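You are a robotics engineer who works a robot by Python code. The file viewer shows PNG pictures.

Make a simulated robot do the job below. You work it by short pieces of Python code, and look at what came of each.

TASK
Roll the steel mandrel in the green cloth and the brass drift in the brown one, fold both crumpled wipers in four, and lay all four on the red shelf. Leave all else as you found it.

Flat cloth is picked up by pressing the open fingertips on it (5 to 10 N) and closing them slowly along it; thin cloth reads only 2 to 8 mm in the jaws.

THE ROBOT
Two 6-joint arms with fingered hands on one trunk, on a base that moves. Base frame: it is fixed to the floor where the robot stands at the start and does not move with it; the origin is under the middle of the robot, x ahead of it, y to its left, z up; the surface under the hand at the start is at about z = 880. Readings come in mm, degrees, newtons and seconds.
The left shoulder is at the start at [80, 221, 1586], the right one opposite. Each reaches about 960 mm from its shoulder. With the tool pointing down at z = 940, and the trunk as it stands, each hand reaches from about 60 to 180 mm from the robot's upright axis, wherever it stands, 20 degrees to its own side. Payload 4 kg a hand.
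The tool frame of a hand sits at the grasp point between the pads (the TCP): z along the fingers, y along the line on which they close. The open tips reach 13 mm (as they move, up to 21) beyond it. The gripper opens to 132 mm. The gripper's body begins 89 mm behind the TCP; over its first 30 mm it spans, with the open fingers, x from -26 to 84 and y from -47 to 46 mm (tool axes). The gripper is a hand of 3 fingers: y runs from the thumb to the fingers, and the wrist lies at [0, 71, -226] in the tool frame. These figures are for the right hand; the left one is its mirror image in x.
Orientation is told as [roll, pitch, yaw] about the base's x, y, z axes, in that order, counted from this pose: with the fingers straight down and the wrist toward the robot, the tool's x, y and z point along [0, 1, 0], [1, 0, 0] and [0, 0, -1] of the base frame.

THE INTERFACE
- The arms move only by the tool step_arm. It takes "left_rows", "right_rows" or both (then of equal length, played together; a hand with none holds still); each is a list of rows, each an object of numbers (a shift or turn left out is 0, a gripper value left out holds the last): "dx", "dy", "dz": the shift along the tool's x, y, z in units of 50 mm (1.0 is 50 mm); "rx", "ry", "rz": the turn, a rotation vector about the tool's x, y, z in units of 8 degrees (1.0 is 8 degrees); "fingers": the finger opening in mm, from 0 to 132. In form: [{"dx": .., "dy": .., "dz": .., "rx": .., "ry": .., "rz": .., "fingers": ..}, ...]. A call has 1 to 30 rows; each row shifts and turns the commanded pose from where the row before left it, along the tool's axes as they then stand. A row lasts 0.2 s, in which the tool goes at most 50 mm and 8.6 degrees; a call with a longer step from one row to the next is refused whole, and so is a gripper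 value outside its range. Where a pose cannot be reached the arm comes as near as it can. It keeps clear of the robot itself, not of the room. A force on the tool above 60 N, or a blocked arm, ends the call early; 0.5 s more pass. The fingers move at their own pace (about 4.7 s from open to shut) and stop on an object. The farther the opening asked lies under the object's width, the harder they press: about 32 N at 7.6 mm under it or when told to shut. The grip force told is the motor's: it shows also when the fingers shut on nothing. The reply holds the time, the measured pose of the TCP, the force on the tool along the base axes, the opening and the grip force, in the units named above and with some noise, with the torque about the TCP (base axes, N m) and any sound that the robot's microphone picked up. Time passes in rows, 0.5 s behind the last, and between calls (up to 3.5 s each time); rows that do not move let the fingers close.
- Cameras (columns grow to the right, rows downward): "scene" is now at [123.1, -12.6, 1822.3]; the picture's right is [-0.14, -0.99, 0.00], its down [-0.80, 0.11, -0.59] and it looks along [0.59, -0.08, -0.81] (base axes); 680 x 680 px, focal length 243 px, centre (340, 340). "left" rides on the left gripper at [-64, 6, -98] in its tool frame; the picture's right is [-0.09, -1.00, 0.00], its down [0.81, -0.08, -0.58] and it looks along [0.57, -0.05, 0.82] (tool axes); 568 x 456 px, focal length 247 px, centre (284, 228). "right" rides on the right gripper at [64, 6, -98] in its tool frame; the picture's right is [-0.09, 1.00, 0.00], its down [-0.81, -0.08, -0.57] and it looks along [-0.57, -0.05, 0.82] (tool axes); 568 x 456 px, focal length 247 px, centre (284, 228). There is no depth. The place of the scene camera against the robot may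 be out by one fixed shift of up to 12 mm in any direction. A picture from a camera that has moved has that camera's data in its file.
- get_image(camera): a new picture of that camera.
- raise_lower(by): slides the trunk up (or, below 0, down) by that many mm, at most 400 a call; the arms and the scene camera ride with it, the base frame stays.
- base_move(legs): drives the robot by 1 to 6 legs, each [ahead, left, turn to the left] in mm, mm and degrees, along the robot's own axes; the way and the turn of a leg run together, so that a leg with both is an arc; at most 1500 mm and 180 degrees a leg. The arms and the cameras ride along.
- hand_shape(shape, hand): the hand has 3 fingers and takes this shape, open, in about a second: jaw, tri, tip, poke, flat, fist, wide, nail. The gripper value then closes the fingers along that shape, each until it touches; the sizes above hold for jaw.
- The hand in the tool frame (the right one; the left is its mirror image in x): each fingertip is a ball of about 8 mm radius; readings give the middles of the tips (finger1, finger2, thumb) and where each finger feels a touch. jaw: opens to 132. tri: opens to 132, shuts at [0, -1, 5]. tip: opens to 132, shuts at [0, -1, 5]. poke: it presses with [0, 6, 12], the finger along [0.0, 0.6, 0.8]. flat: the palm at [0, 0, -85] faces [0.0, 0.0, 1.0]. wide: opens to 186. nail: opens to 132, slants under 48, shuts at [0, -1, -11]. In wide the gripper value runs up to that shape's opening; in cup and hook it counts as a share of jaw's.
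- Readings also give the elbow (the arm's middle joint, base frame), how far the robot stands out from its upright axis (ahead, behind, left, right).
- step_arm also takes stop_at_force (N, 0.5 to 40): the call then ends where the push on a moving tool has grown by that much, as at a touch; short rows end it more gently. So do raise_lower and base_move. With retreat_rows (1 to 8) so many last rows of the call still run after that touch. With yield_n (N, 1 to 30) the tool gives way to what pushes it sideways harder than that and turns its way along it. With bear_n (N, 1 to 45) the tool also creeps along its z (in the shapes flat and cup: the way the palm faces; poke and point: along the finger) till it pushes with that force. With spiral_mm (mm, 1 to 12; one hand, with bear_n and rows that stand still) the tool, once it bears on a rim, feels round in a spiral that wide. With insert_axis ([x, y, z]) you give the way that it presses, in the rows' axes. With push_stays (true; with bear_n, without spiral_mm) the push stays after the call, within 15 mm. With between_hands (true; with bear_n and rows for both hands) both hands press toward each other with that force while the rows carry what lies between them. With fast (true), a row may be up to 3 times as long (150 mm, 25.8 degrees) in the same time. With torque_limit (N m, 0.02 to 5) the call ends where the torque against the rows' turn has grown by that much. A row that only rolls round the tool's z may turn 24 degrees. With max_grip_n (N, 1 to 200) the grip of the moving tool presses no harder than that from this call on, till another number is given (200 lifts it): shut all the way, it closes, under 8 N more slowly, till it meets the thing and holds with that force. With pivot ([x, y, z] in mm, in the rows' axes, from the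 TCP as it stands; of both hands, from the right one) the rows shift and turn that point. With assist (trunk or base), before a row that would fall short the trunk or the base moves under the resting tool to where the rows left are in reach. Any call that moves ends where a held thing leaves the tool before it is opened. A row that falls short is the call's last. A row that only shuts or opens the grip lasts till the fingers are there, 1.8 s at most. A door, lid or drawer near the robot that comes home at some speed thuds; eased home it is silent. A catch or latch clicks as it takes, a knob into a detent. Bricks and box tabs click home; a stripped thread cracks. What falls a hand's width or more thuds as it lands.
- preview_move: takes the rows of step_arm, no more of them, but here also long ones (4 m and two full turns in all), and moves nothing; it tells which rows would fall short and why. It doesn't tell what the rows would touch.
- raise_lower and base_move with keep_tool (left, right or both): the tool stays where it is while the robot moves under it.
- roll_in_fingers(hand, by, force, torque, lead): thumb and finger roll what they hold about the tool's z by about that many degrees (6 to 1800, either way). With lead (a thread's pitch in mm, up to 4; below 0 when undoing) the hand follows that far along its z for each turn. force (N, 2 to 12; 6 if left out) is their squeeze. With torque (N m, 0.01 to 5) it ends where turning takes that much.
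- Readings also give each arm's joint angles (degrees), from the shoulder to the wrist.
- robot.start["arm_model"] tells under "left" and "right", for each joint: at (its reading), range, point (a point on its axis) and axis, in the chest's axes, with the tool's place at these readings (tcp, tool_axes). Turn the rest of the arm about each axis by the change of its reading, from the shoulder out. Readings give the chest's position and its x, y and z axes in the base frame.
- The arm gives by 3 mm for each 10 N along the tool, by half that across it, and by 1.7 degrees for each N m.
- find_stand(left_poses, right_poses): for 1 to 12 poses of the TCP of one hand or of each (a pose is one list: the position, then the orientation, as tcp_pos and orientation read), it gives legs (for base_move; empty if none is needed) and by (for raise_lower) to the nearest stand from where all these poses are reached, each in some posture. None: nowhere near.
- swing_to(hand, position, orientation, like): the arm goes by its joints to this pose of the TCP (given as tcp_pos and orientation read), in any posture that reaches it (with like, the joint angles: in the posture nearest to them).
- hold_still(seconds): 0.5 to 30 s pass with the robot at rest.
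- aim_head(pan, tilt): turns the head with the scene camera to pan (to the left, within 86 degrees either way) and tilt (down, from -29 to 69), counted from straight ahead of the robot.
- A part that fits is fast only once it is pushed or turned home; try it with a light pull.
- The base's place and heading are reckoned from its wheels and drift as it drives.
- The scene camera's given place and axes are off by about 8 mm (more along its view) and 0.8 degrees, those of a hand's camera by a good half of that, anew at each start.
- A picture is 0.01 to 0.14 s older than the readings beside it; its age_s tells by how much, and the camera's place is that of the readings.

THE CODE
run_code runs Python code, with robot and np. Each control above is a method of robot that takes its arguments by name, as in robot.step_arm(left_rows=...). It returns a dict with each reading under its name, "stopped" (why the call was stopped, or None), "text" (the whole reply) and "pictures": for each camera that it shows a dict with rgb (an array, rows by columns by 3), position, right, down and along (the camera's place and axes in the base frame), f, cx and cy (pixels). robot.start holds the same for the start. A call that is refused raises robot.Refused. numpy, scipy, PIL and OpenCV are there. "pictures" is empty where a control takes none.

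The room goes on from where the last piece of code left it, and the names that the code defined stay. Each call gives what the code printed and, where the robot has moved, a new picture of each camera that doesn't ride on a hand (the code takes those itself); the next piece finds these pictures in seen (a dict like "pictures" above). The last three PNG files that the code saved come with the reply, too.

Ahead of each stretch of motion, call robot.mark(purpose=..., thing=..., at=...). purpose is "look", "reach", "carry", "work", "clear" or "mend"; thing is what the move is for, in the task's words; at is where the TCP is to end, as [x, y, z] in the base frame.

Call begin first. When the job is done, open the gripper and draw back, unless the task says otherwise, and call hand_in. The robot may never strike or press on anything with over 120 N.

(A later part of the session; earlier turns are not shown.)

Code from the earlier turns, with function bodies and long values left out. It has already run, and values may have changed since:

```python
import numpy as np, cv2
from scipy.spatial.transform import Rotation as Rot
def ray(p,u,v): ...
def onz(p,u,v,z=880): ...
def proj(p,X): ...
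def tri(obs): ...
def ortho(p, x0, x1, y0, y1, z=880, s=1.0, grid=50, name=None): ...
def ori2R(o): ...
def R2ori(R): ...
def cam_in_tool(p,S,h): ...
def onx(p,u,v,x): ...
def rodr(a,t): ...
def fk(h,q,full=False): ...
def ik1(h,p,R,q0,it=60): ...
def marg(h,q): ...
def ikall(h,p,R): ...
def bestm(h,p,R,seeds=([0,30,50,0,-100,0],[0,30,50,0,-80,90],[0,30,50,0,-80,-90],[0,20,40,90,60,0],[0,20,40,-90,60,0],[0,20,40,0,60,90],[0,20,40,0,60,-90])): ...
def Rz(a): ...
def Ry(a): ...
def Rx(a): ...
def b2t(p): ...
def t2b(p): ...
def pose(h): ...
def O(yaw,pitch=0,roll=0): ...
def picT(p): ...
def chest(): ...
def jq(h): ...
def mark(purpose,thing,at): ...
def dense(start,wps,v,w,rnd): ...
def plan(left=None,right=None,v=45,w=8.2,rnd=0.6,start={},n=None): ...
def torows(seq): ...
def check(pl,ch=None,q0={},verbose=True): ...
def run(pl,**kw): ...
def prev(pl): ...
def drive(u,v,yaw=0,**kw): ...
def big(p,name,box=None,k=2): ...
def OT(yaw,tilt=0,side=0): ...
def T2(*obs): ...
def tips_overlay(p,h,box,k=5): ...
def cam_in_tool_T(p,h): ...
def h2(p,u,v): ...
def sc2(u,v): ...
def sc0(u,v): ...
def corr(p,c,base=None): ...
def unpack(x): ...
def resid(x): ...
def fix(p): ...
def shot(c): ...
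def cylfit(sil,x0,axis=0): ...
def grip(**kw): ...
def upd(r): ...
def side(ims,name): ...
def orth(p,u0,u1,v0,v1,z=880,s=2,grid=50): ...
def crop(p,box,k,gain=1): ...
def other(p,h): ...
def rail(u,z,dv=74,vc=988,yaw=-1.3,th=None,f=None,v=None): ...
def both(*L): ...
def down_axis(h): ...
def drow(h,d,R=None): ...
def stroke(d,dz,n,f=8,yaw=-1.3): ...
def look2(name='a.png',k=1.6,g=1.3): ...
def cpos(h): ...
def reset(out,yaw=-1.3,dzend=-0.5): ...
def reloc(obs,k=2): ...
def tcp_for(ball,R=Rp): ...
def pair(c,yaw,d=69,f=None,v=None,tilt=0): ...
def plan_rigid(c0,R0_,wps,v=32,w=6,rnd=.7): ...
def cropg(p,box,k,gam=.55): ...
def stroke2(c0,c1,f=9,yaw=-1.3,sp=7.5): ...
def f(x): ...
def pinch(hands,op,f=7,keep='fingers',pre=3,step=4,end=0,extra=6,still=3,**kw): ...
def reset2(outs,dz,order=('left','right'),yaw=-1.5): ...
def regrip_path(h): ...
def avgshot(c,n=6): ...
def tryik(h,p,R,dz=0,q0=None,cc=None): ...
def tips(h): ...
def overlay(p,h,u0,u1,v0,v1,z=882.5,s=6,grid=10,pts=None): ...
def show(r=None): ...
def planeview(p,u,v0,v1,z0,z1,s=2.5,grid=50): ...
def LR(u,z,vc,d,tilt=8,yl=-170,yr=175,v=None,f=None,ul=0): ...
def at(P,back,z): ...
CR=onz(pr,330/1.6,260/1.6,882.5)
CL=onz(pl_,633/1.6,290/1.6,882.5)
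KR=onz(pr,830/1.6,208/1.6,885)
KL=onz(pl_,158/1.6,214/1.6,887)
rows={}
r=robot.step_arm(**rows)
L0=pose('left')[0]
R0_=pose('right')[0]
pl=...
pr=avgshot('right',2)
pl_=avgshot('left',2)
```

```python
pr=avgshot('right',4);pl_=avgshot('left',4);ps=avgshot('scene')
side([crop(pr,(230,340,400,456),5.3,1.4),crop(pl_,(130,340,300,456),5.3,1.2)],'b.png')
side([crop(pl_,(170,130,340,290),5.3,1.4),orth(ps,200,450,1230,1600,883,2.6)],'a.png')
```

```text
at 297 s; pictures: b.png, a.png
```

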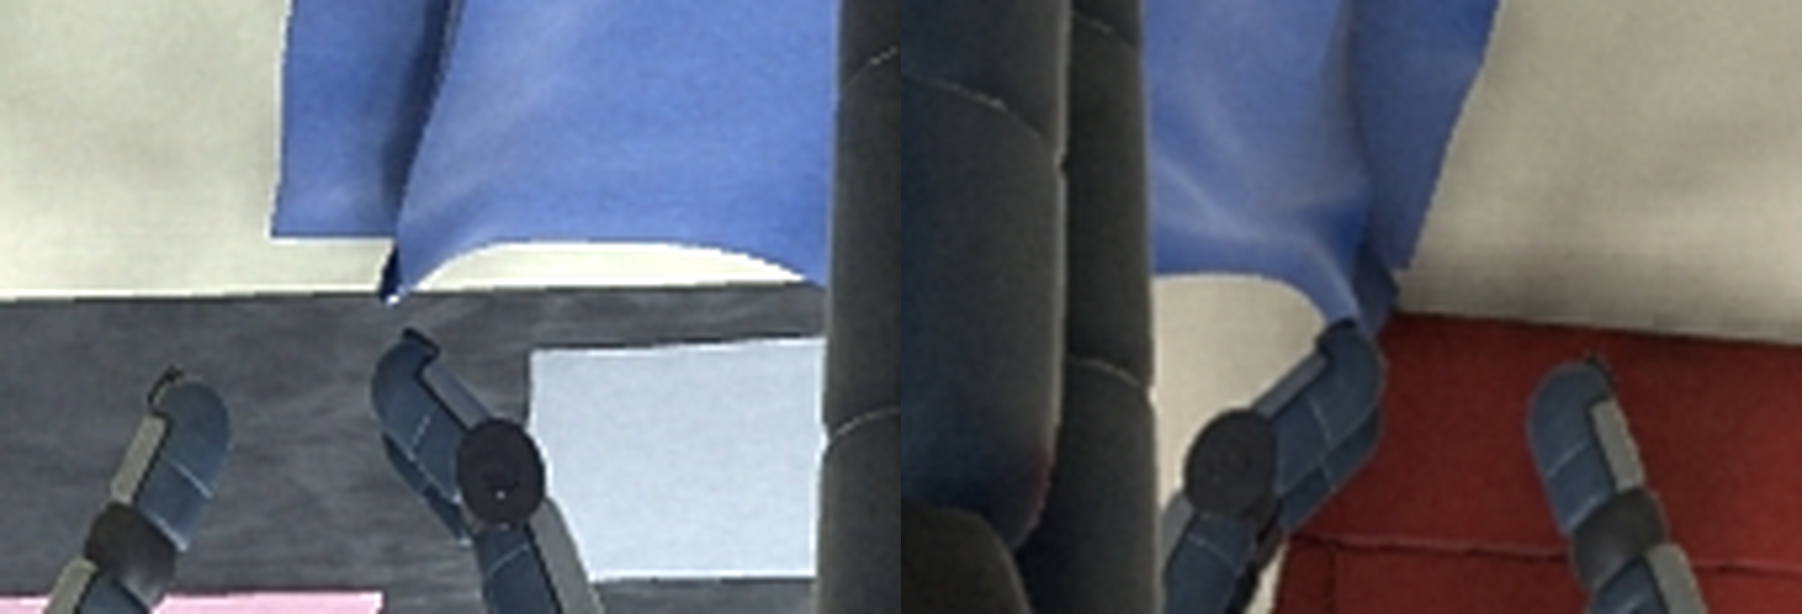

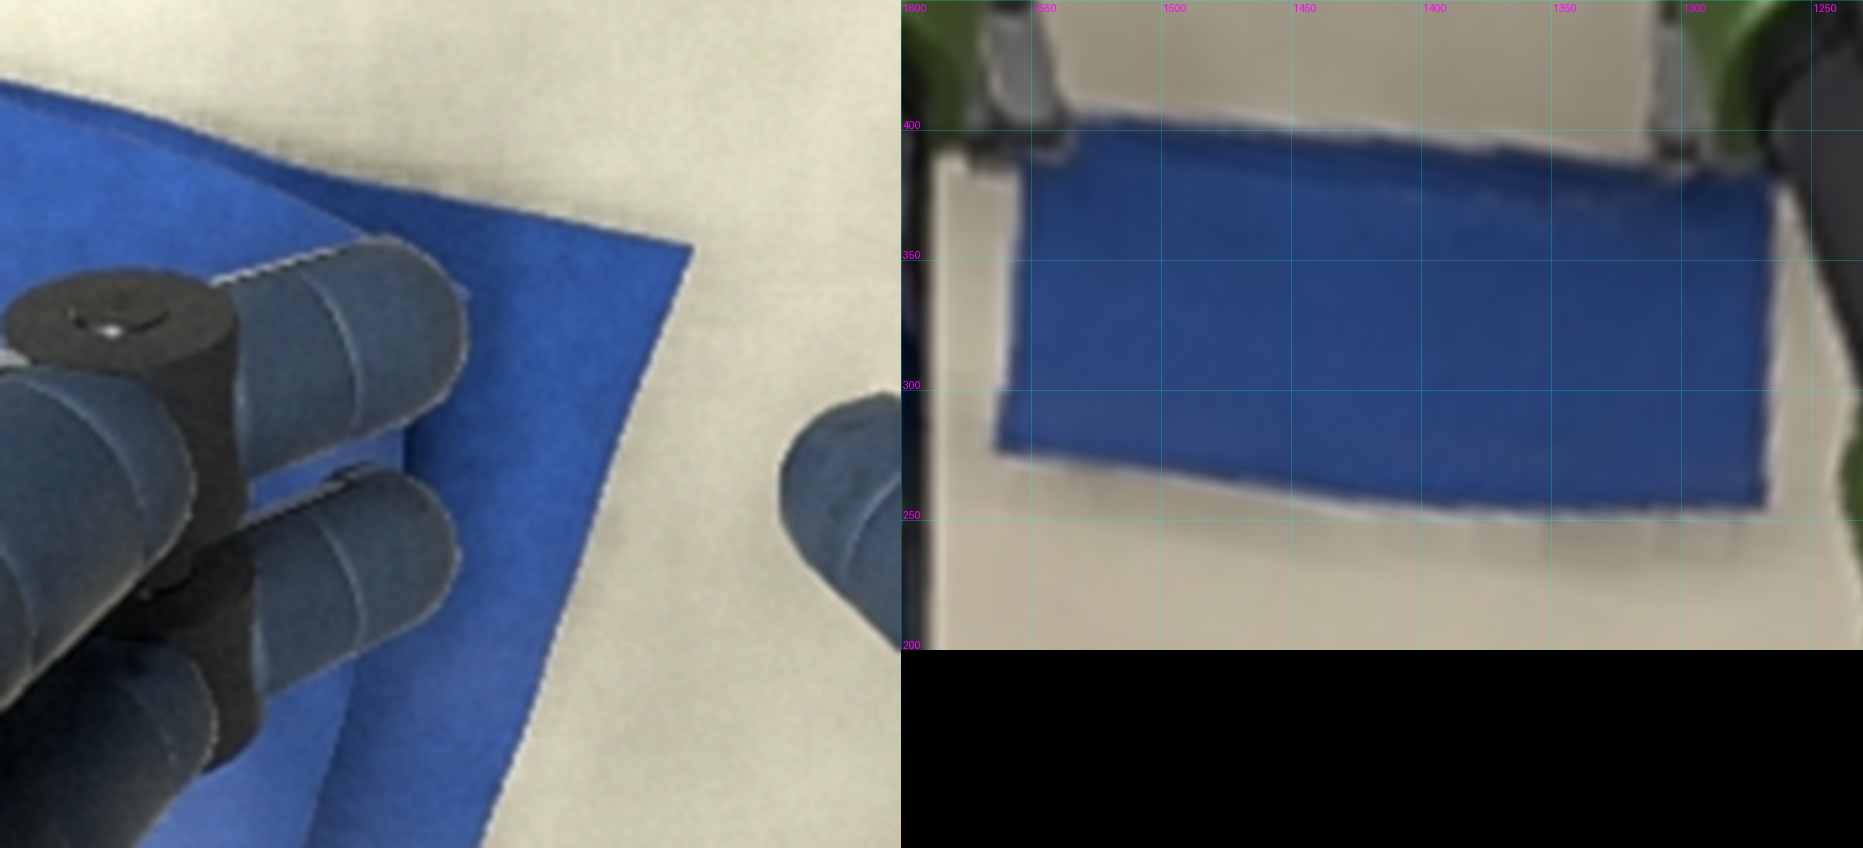

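```python
print('left top corner',tri([(pr,304,396.2),(pl_,258.3,185.3)]))
print('right top corner',tri([(pr,486/1.6,203/1.6),(pl_,130+495/5.3,340+288/5.3)]))
print('CL',onz(pl_,170+693/5.3,130+246/5.3,882.5),'CR',onz(pr,481/1.6,202/1.6,882.5),'KL',onz(pl_,29/1.6,182/1.6,886))
side([crop(pr,(280,110,360,190),11,1.5),crop(pr,(270,360,340,430),12,1.4)],'a.png')
print(tips('left'))
```

```text
left top corner (array([ 387.2, 1550.5,  894.4]), [array([ 0.1, -0. ]), array([0.2, 0. ])])
right top corner (array([ 386. , 1265. ,  885.5]), [array([ 3.8, -0.2]), array([ 1.6, -0. ])])
CL [ 410.4 1555.3  882.5] CR [ 389.3 1265.3  882.5] KL [ 266.1 1561.1  886. ]
[array([ 381.4, 1557.7,  917.8]), array([ 384.6, 1533.3,  918.6]), array([ 427.9, 1549.9,  919.3])]
at 297 s; pictures: a.png
```

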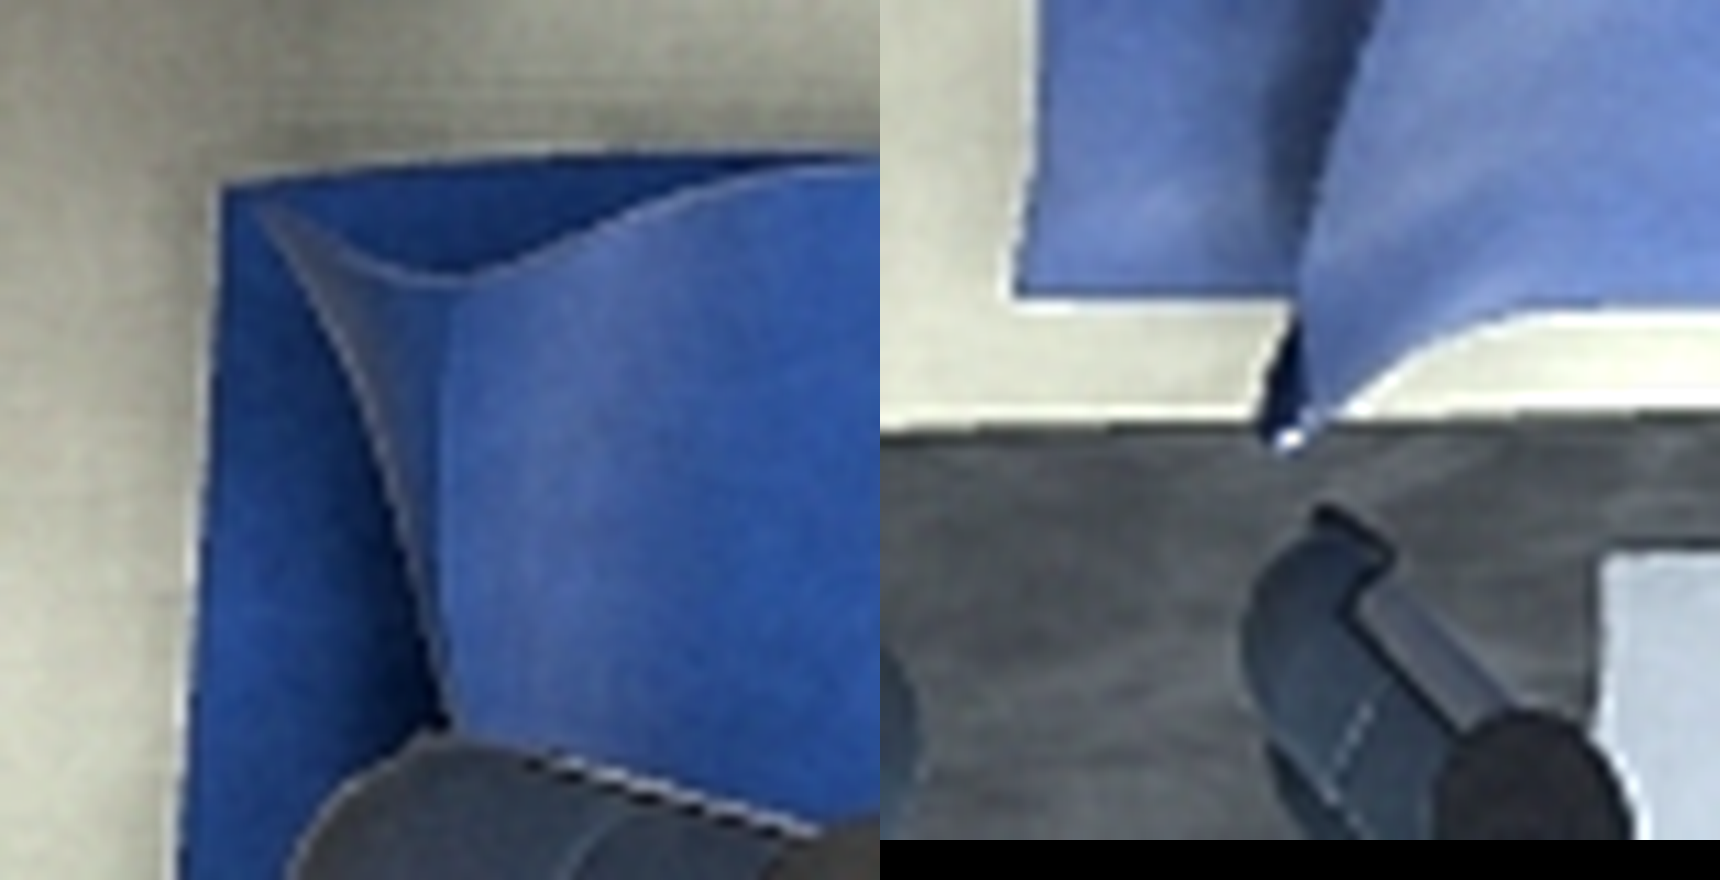

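```python
RP=OT(88,0);PR=np.array([272,1289.5,902.]);PL=np.array([331,1530,902.]);RL=OT(-183,0)
pl=plan(right=[([340,1295,945],OT(140,0),24,30),(PR+[0,0,22],RP,24,30),(PR,RP,24,10)],
        left=[([345,1535,935],RL,66,12),(PL+[0,0,3],RL,66,7)])
q=check(pl)
def swing(pr0,Rr0,pl0,Rl0,ang,shift,n=16,ltilt=0):
    out={'left':[],'right':[]}
    for s in np.linspace(0,1,n+1):
        s=s*s*(3-2*s)*.6+.4*s
        Q=Rz(ang*s);p=pr0+np.array(shift)*s
        out['right'].append((p,Q@Rr0,None));out['left'].append((p+Q@(pl0-pr0),Q@Rl0,None))
    return out
for ang,sh in((78,[40,15,0]),(78,[60,60,0]),(70,[30,30,0]),(88,[70,80,0])):
    sw=swing(np.array([272,1278,895.]),RP,PL-[0,0,5],RL,ang,sh);print(ang,sh,np.round(sw['left'][-1][0]));check(sw,q0=q)
```

```text
left rows 17 err 3.2 margin 0.0 jump 3 qend [  -7   10   70   -6  -41 -171] wrist [ 260. 1534. 1126.]
right rows 17 err 0.0 margin 11.8 jump 11 qend [-26  23  51 -35 -93 -60] wrist [ 274. 1360. 1123.]
arm gap 173
78 [40, 15, 0] [  78. 1403.  897.]
left rows 16 err 0.0 margin 0.9 jump 9 qend [ -47   -3   85  -33 -104  -58] wrist [  60. 1335. 1118.]
right rows 16 err 0.0 margin 23.1 jump 6 qend [ -21   14   63  -29  -46 -132] wrist [ 243. 1310. 1116.]
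arm gap 100
78 [60, 60, 0] [  98. 1448.  897.]
left rows 16 err 0.0 margin 0.9 jump 9 qend [ -40   -6   87  -36 -100  -64] wrist [  80. 1380. 1118.]
right rows 16 err 0.0 margin 23.1 jump 5 qend [ -26   21   53  -33  -46 -125] wrist [ 263. 1355. 1116.]
arm gap 113
70 [30, 30, 0] [  85. 1450.  897.]
left rows 16 err 0.0 margin 0.9 jump 9 qend [-42  -9  90 -37 -96 -69] wrist [  58. 1385. 1118.]
right rows 16 err 0.0 margin 23.1 jump 5 qend [ -25   15   63  -35  -52 -119] wrist [ 236. 1335. 1116.]
arm gap 124
88 [70, 80, 0] [  92. 1426.  897.]
left rows 16 err 0.0 margin 0.9 jump 10 qend [ -42   -3   84  -32 -107  -54] wrist [  86. 1355. 1118.]
right rows 16 err 0.0 margin 23.1 jump 6 qend [ -26   23   49  -28  -40 -135] wrist [ 271. 1363. 1116.]
arm gap 97
at 297 s; pictures: none, as the robot has not moved
```

```python
def swing(pr0,Rr0,pl0,Rl0,ang,shift,n=16,rside=0,ltilt=0,llag=0,dzr=0):
    out={'left':[],'right':[]}
    for s in np.linspace(0,1,n+1):
        s=s*s*(3-2*s)*.6+.4*s
        Q=Rz(ang*s);p=pr0+np.array(shift)*s
        Rr=Q@Rr0;Rr=Rot.from_rotvec(-Rr[:,1]*np.radians(rside*s)).as_matrix()@Rr
        Rl=Rz((ang-llag)*s)@Rl0;Rl=Rot.from_rotvec(Rl[:,1]*np.radians(ltilt*s*s)).as_matrix()@Rl
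        out['right'].append((p+[0,0,dzr*min(1,3*s)],Rr,None));out['left'].append((p+Q@(pl0-pr0),Rl,None))
    return out
RL=OT(-180,0)
for ang,sh,rs,lt in((78,[50,30,0],12,0),(78,[50,30,0],12,12),(78,[50,30,0],16,16),(72,[40,30,0],14,0),(72,[40,30,0],14,10)):
    sw=swing(np.array([272,1278,895.]),RP,PL-[0,0,5],RL,ang,sh,rside=rs,ltilt=lt);print(ang,sh,rs,lt,np.round(sw['left'][-1][0]));check(sw,q0=q)
```

```text
78 [50, 30, 0] 12 0 [  88. 1418.  897.]
left rows 16 err 0.0 margin 6.3 jump 9 qend [ -44   -3   85  -33 -104  -58] wrist [  73. 1349. 1118.]
right rows 16 err 0.0 margin 23.1 jump 7 qend [ -18   12   65  -17  -38 -136] wrist [ 242. 1280. 1111.]
arm gap 120
78 [50, 30, 0] 12 12 [  88. 1418.  897.]
left rows 16 err 0.0 margin 6.3 jump 10 qend [-49  -9  89 -37 -99 -47] wrist [  27. 1359. 1113.]
right rows 16 err 0.0 margin 23.1 jump 7 qend [ -18   12   65  -17  -38 -136] wrist [ 242. 1280. 1111.]
arm gap 149
78 [50, 30, 0] 16 16 [  88. 1418.  897.]
left rows 16 err 0.0 margin 6.3 jump 10 qend [-51 -10  90 -39 -97 -43] wrist [  12. 1362. 1109.]
right rows 16 err 0.0 margin 23.1 jump 7 qend [ -16   11   65  -12  -35 -139] wrist [ 238. 1265. 1107.]
arm gap 163
72 [40, 30, 0] 14 0 [  91. 1442.  897.]
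left rows 16 err 0.0 margin 6.3 jump 8 qend [-41  -7  88 -36 -99 -65] wrist [  69. 1375. 1118.]
right rows 16 err 0.0 margin 23.1 jump 6 qend [ -18   10   67  -22  -40 -126] wrist [ 227. 1281. 1109.]
arm gap 141
72 [40, 30, 0] 14 10 [  91. 1442.  897.]
left rows 16 err 0.0 margin 6.3 jump 9 qend [-45 -12  92 -39 -94 -56] wrist [  32. 1387. 1114.]
right rows 16 err 0.0 margin 23.1 jump 6 qend [ -18   10   67  -22  -40 -126] wrist [ 227. 1281. 1109.]
arm gap 164
at 297 s; pictures: none, as the robot has not moved
```

```python
RL=OT(-180,0)
pl=plan(right=[([340,1295,945],OT(140,0),24,30),(PR+[0,0,22],RP,24,30),(PR,RP,24,10)],
        left=[([345,1533,930],RL,66,12),(PL+[0,0,4],RL,66,7)])
check(pl)
mark('reach','blue wiper',PR)
run(pl)
pr=avgshot('right',2);pl_=avgshot('left',2)
side([crop(pr,(0,0,568,456),1.6,1.3),crop(pl_,(0,0,568,456),1.6,1.3)],'h.png')
side([overlay(pr,'right',225,345,1235,1355,z=884,s=6),overlay(pl_,'left',250,420,1470,1590,z=884,s=4.2)],'a.png')
```

```text
left rows 17 err 0.0 margin 4.4 jump 3 qend [  -7   10   70   -9  -41 -166] wrist [ 260. 1530. 1127.]
right rows 17 err 0.0 margin 11.8 jump 11 qend [-26  23  51 -35 -93 -60] wrist [ 274. 1360. 1123.]
arm gap 170
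t 300.9 stopped: None
left [ 331.  1530.3  906.7] [   0.1    0.  -179.8] open 65.9 grip 0.0 F [0.0, -0.8, 1.0] q [  -7    9   73   -9  -43 -166]
right [ 271.6 1289.3  902.6] [ 0.2  0.1 88.1] open 24.1 grip 0.0 F [-0.5, -0.1, -0.1] q [-26  22  54 -36 -95 -61]
chest [-252.  1381.7 1581.6] -1.8
at 301 s; pictures: scene, h.png, a.png
```

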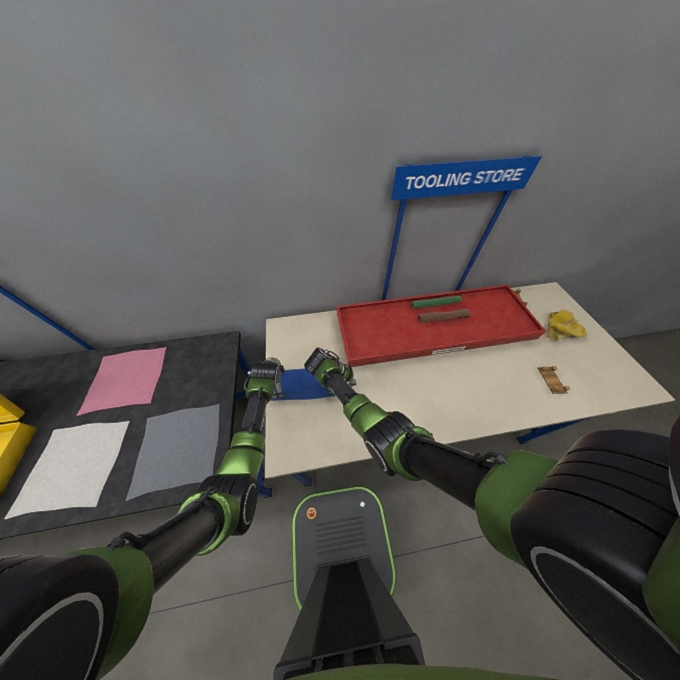

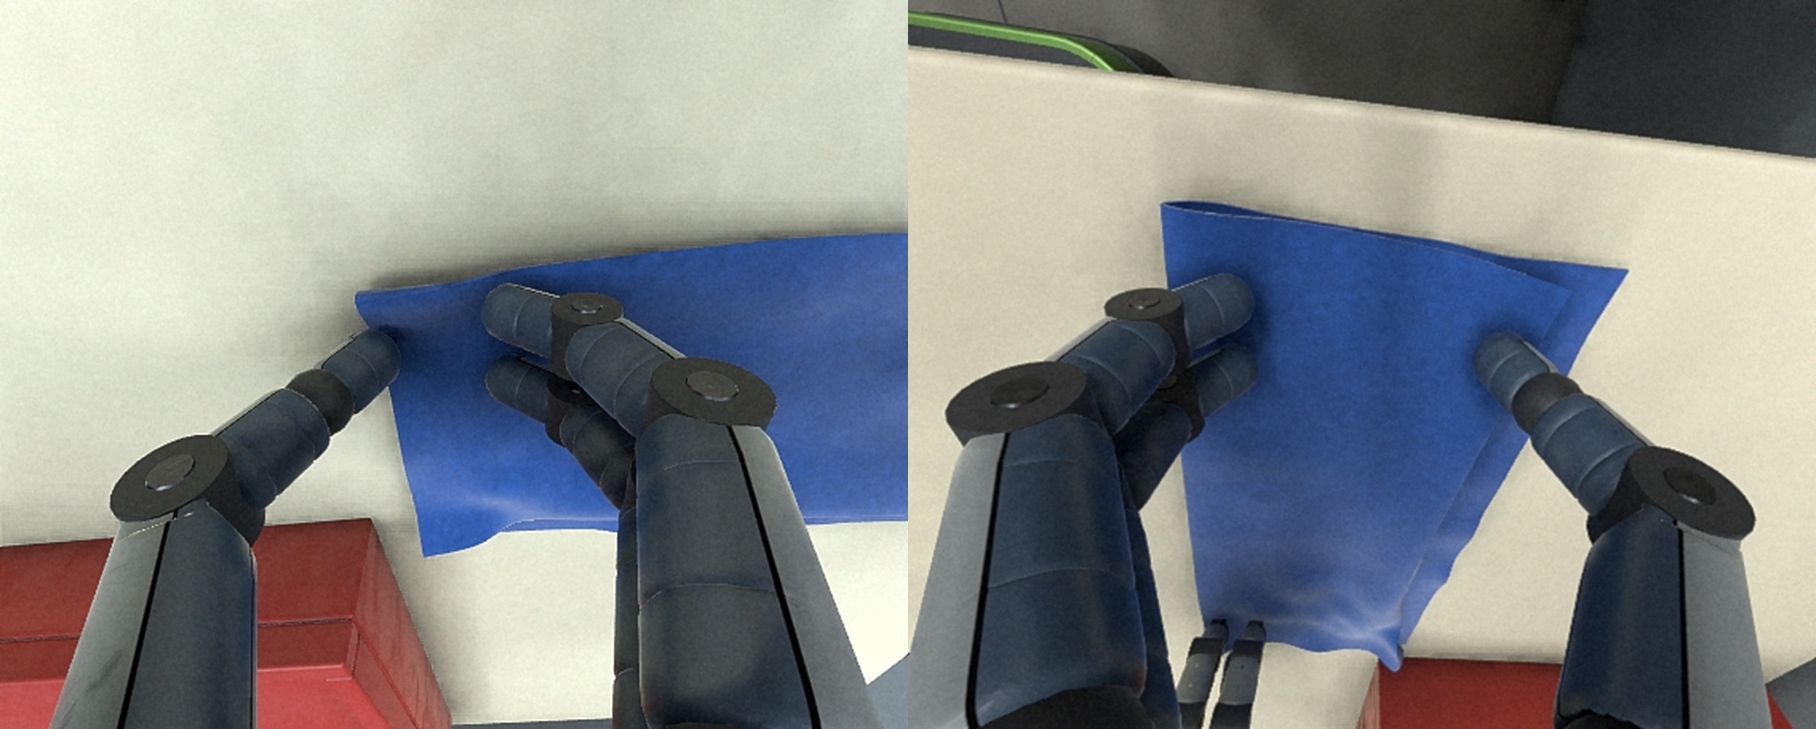

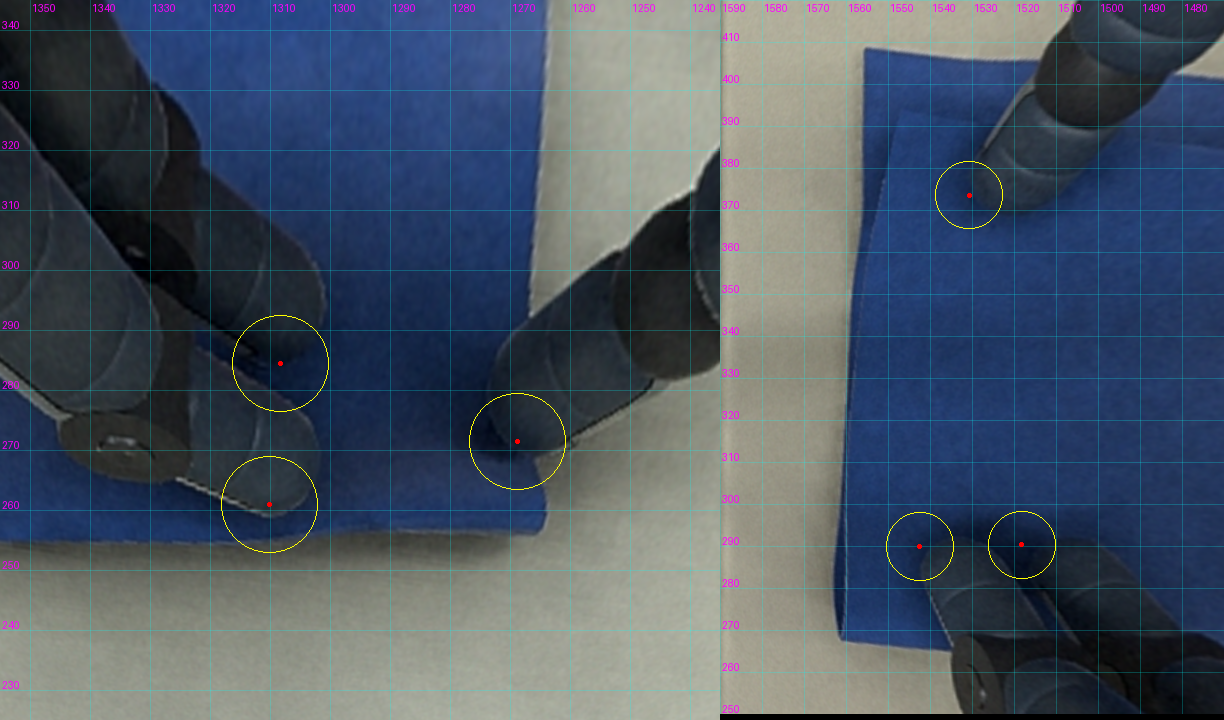

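```python
pinch(['right'],24,pre=5)
pr=avgshot('right',2);pl_=avgshot('left',2)
side([crop(pr,(130,90,450,370),2.8,1.3),crop(pl_,(130,330,380,456),3.6,1.3)],'a.png')
```

```text
t 304.0 stopped: None
left [ 331.  1530.3  906.9] [   0.1    0.  -179.8] open 65.9 grip 0.1 F [0.2, -0.7, 0.9] q [  -7    9   73   -9  -43 -166]
right [ 273.3 1306.8  892.4] [-0.   0.1 88.1] open 12.1 grip 32.4 F [0.4, -1.7, 5.2] q [-28  25  48 -35 -93 -58]
chest [-252.7 1381.6 1581.6] -1.8
right tips [[12.4, 8.2, 1.5], [-11.9, 7.9, 1.6], [0.6, -4.5, -1.6]] touch None
at 304 s; pictures: scene, a.png
```

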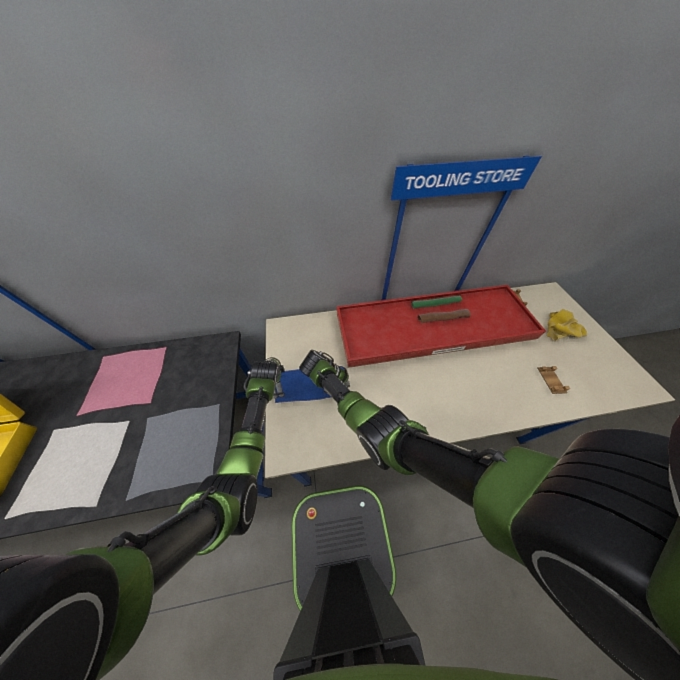

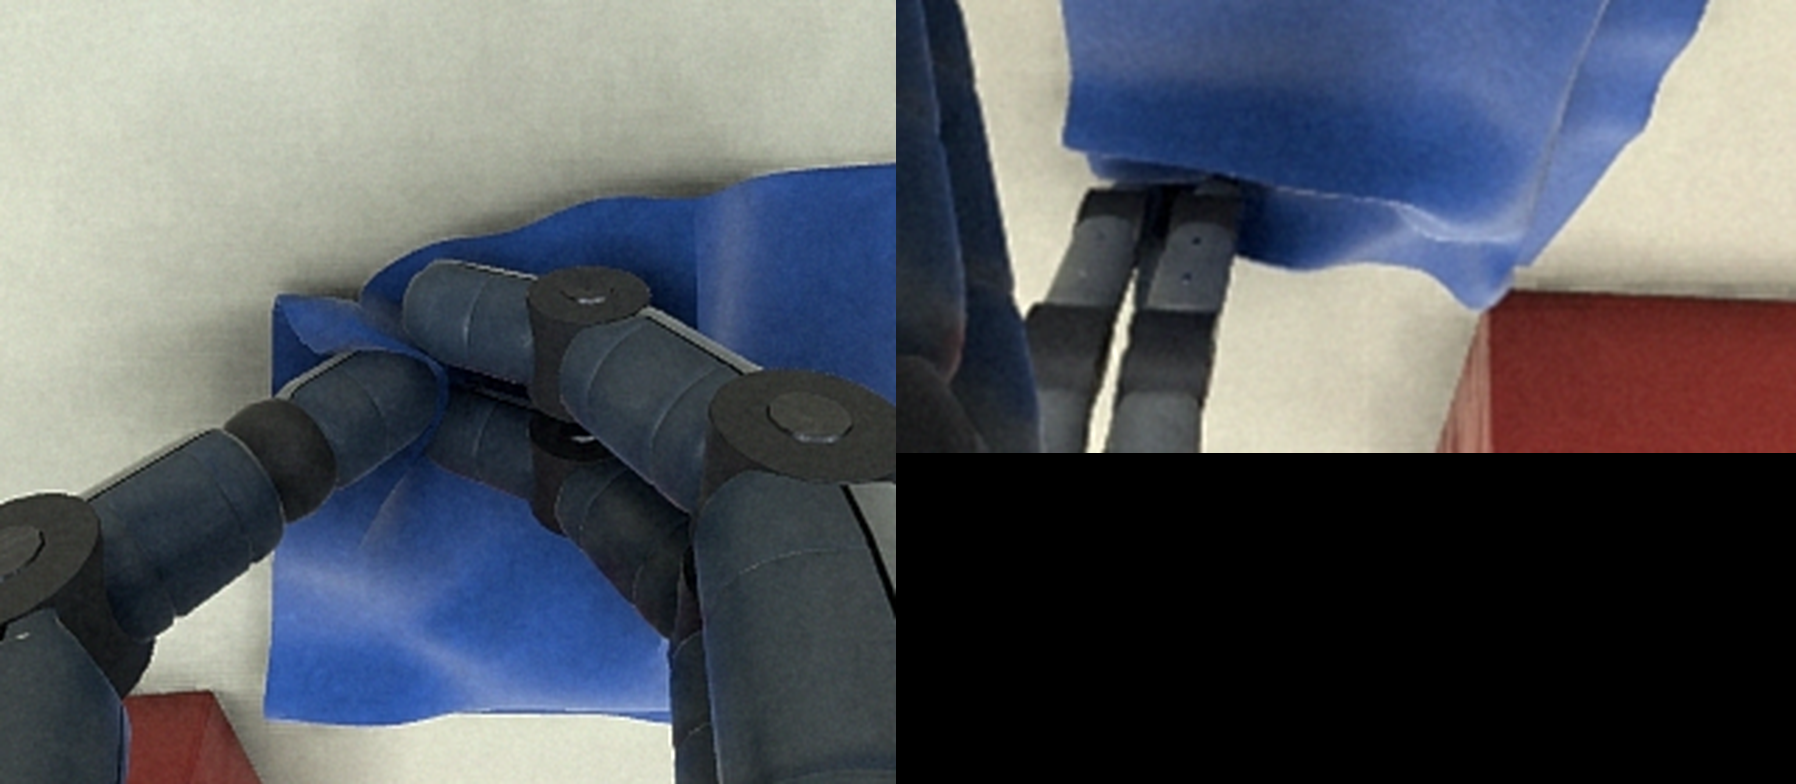

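```python
pr0,Rr0=pose('right');pl0,Rl0=pose('left')
pl1=np.array([pl0[0],pl0[1],897.5]);pr1=pr0+[0,-17,0]
sw=swing(pr1,Rr0,pl1,Rl0,76,[50,22,0],n=18,rside=12,ltilt=12)
pre={'left':[(pl0+(pl1-pl0)*min(1,i/3),Rl0,None) for i in range(8)],'right':[(pr0+(pr1-pr0)*np.clip((i-5)/3,0,1),Rr0,None) for i in range(8)]}
pl={h:pre[h]+sw[h] for h in sw}
check(pl);prev(pl)
```

```text
left rows 26 err 0.0 margin 6.0 jump 8 qend [-46  -8  89 -39 -96 -51] wrist [  41. 1369. 1113.]
right rows 26 err 0.0 margin 23.7 jump 6 qend [ -19   13   63  -20  -38 -131] wrist [ 242. 1286. 1108.]
arm gap 147
every row is in reach
left fingertips at the last pose, as now bent (base frame): [[696.0, 957.0, 889.0], [718.0, 949.0, 895.0], [733.0, 1032.0, 893.0]]
right fingertips at the last pose, as now bent (base frame): [[916.0, 852.0, 886.0], [925.0, 874.0, 891.0], [931.0, 858.0, 892.0]]
at 304 s; pictures: scene
```

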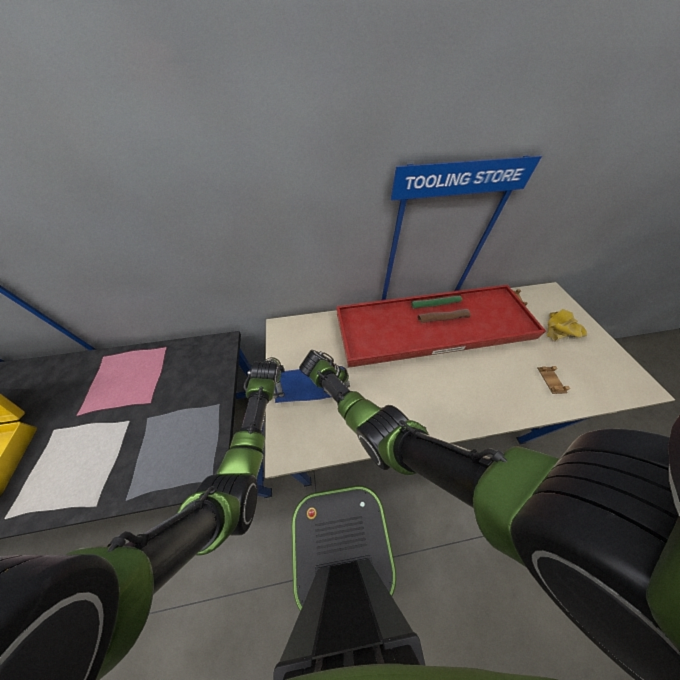

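```python
mark('work','blue wiper',pl['right'][-1][0])
run(pl,bear_n=4)
pr=avgshot('right',2);pl_=avgshot('left',2);ps=avgshot('scene')
side([crop(pr,(0,0,568,456),1.6,1.3),crop(pl_,(0,0,568,456),1.6,1.3)],'h.png')
side([orth(pr,0,420,1230,1560,884,2),orth(pl_,0,420,1230,1560,884,2)],'a.png')
```

```text
t 309.9 stopped: None
left [ 103.6 1427.2  898. ] [  12.     0.  -103.8] open 65.8 grip 0.1 F [0.6, 1.8, 6.8] q [-46  -9  91 -39 -97 -51]
right [ 322.7 1311.8  894.6] [-12.   -0.1 164.4] open 11.7 grip 32.0 F [-0.8, 0.1, 4.0] q [ -19   12   66  -19  -40 -133]
chest [-254.5 1381.4 1581.7] -1.8
at 310 s; pictures: scene, h.png, a.png
```

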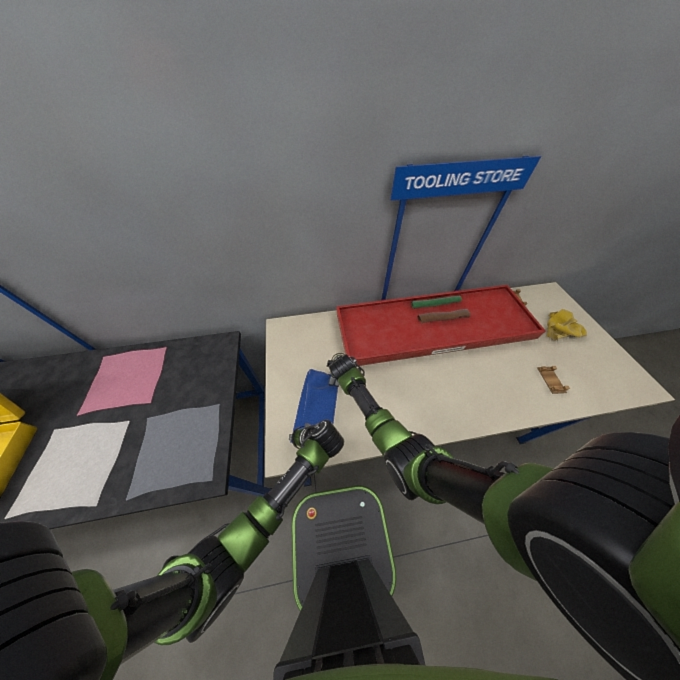

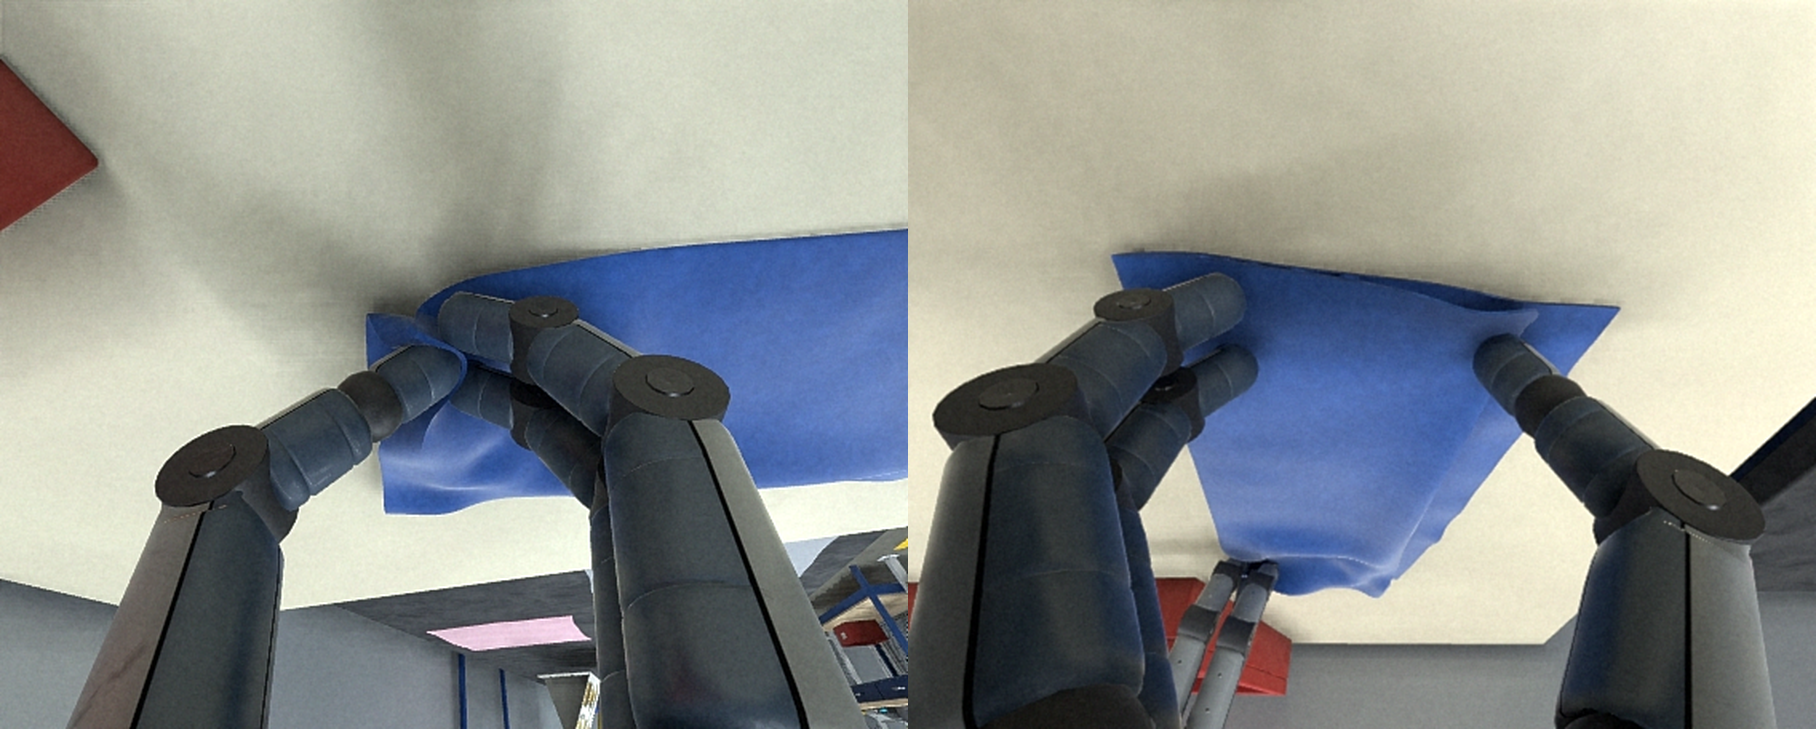

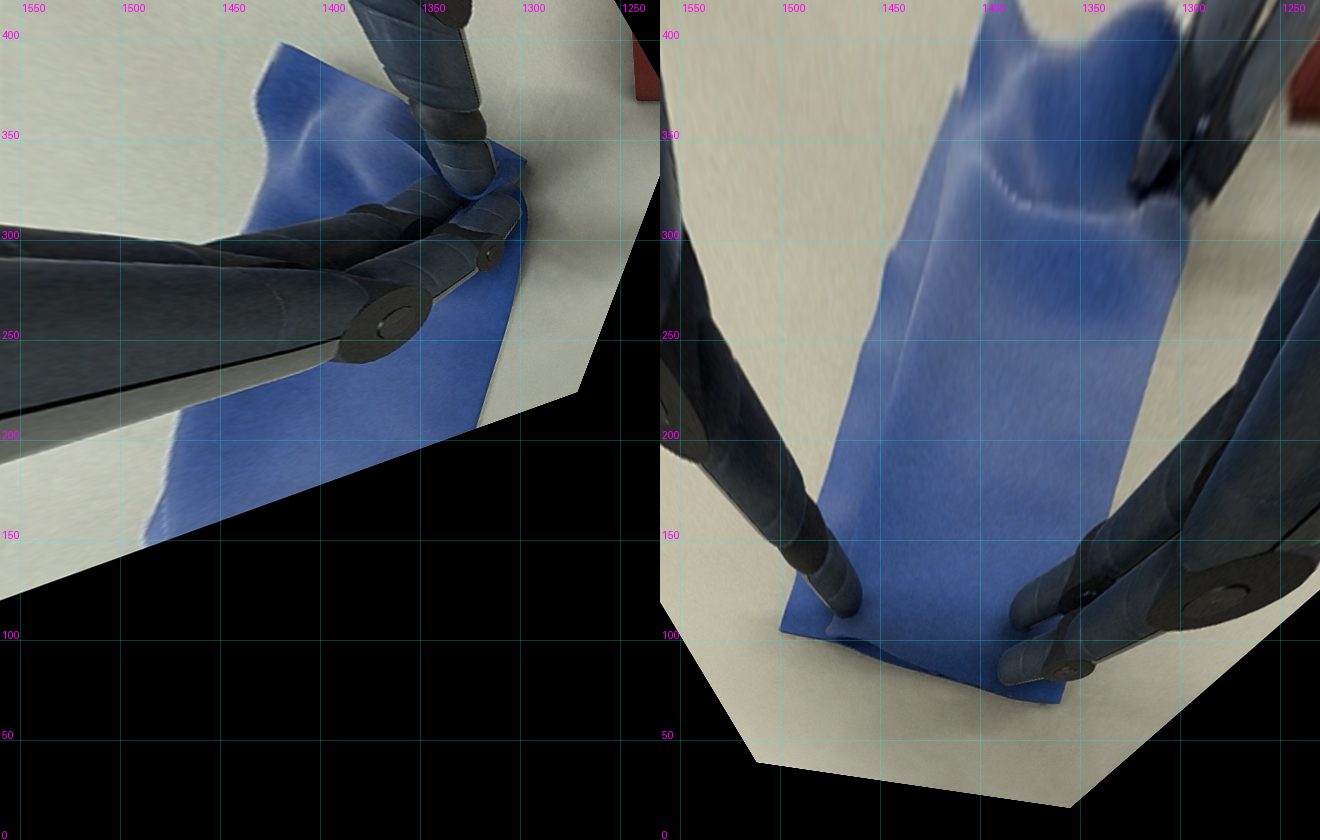

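```python
pl0,Rl0=pose('left')
RA=OT(-187,0,-3)
pl=plan(left=[(pl0+[0,3,22],Rl0,60,14),([200,1470,945],OT(-150,8,-3),36,35),([345,1410,925],RA,25,30)])
check(dict(pl,right=[(pose('right')[0],pose('right')[1],None)]*len(pl['left'])))
mark('reach','blue wiper',[352,1400,897])
run(pl)
pl_=avgshot('left',2);pr=avgshot('right',2)
side([crop(pl_,(130,90,450,370),2.8,1.3),overlay(pl_,'left',290,420,1330,1460,z=884,s=6)],'a.png')
```

```text
left rows 16 err 0.0 margin 12.0 jump 10 qend [ -19   17   64  -10  -42 -160] wrist [ 275. 1430. 1145.]
right rows 16 err 0.0 margin 39.7 jump 3 qend [ -18   13   63  -19  -38 -132] wrist [ 242. 1286. 1110.]
arm gap 136
t 313.6 stopped: None
left [ 344.2 1408.1  921.8] [  3.1   0.1 172.9] open 25.0 grip 0.0 F [-0.4, -0.1, 0.7] q [ -19   16   66  -10  -43 -160]
right [ 323.1 1311.9  894.6] [-12.1  -0.1 164.4] open 11.7 grip 31.8 F [-0.2, 0.6, 4.4] q [ -19   12   66  -19  -40 -133]
chest [-252.7 1381.  1581.6] -1.8
at 314 s; pictures: scene, a.png
```

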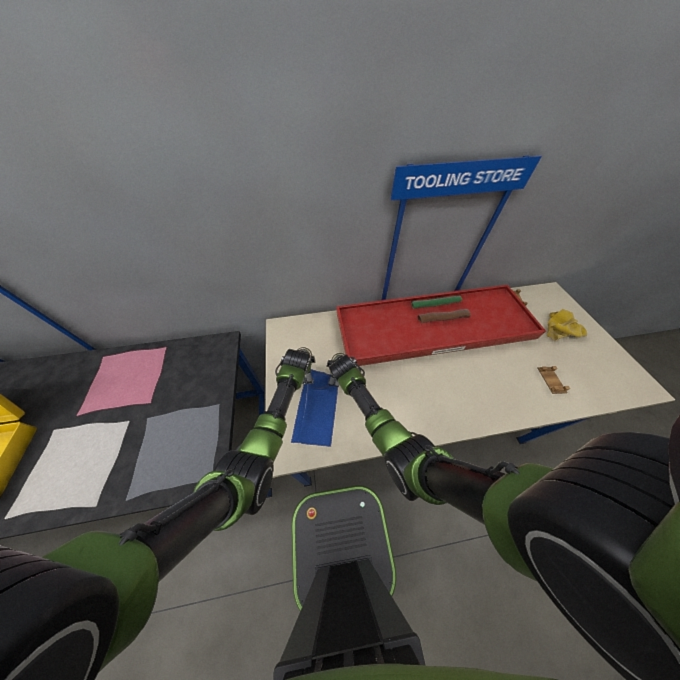

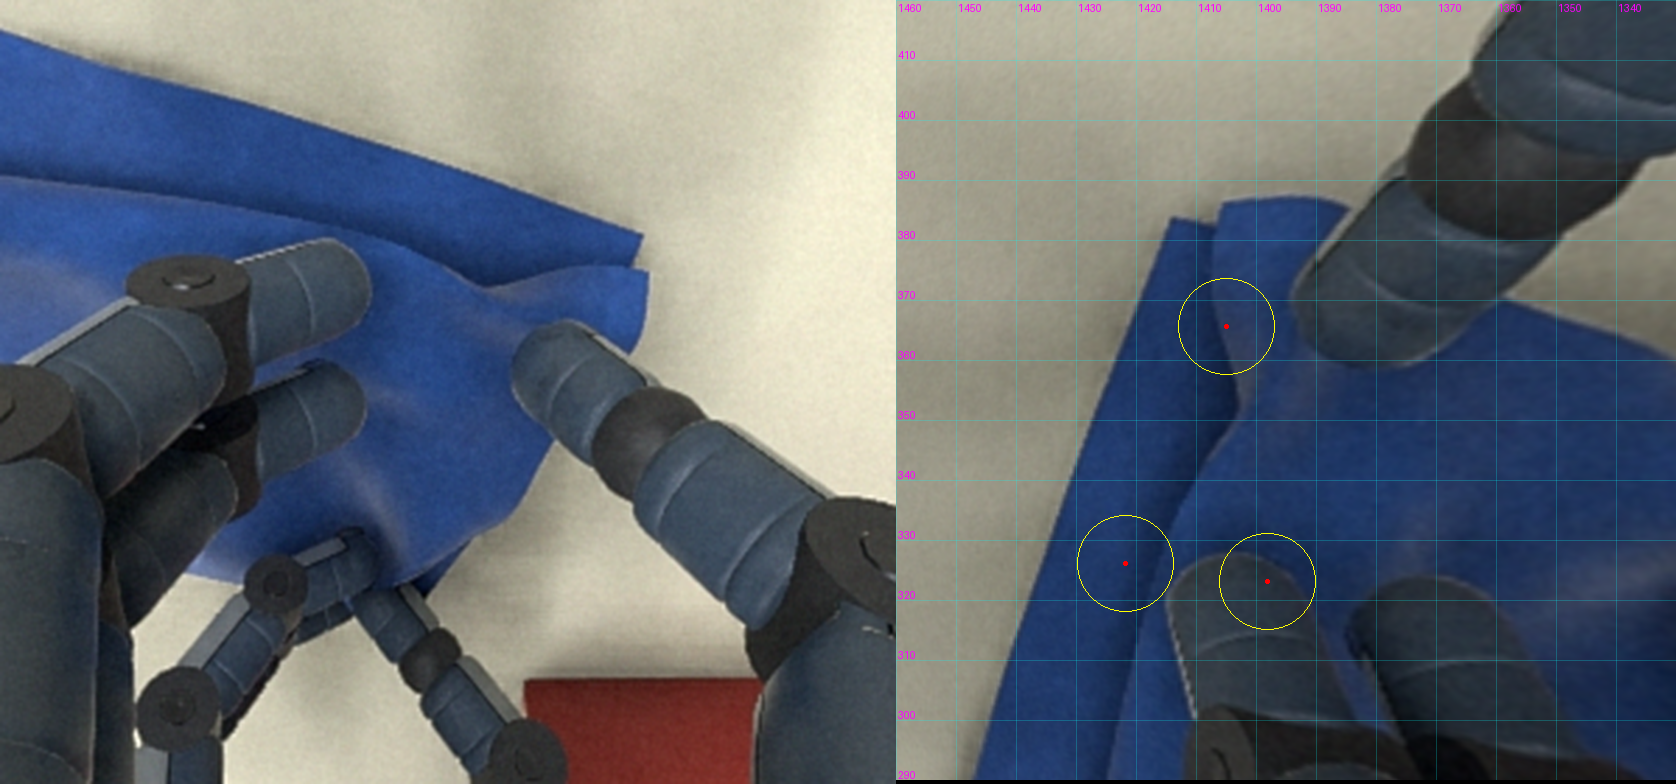

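```python
RA=OT(-189,0,-3)
pl=plan(left=[([355,1401.5,902],RA,25,10)],rnd=.4);check(pl);run(pl)
pl_=avgshot('left',2);im1=overlay(pl_,'left',300,410,1350,1460,z=884,s=7)
crop(pl_,(130,90,450,370),2.8,1.3).save('b.png');im1.save('a.png')
```

```text
left rows 5 err 0.0 margin 10.9 jump 3 qend [ -19   21   55  -10  -36 -161] wrist [ 285. 1424. 1122.]
t 315.2 stopped: None
left [ 355.6 1401.4  901.8] [  2.7   0.5 171.1] open 25.0 grip 0.1 F [-0.3, -0.4, 0.9] q [ -19   19   58  -10  -37 -161]
right [ 323.1 1311.9  894.5] [-12.1  -0.1 164.4] open 11.7 grip 32.0 F [-0.5, 0.5, 4.6] q [ -19   12   66  -19  -40 -133]
chest [-252.7 1381.  1581.7] -1.8
at 315 s; pictures: scene, b.png, a.png
```

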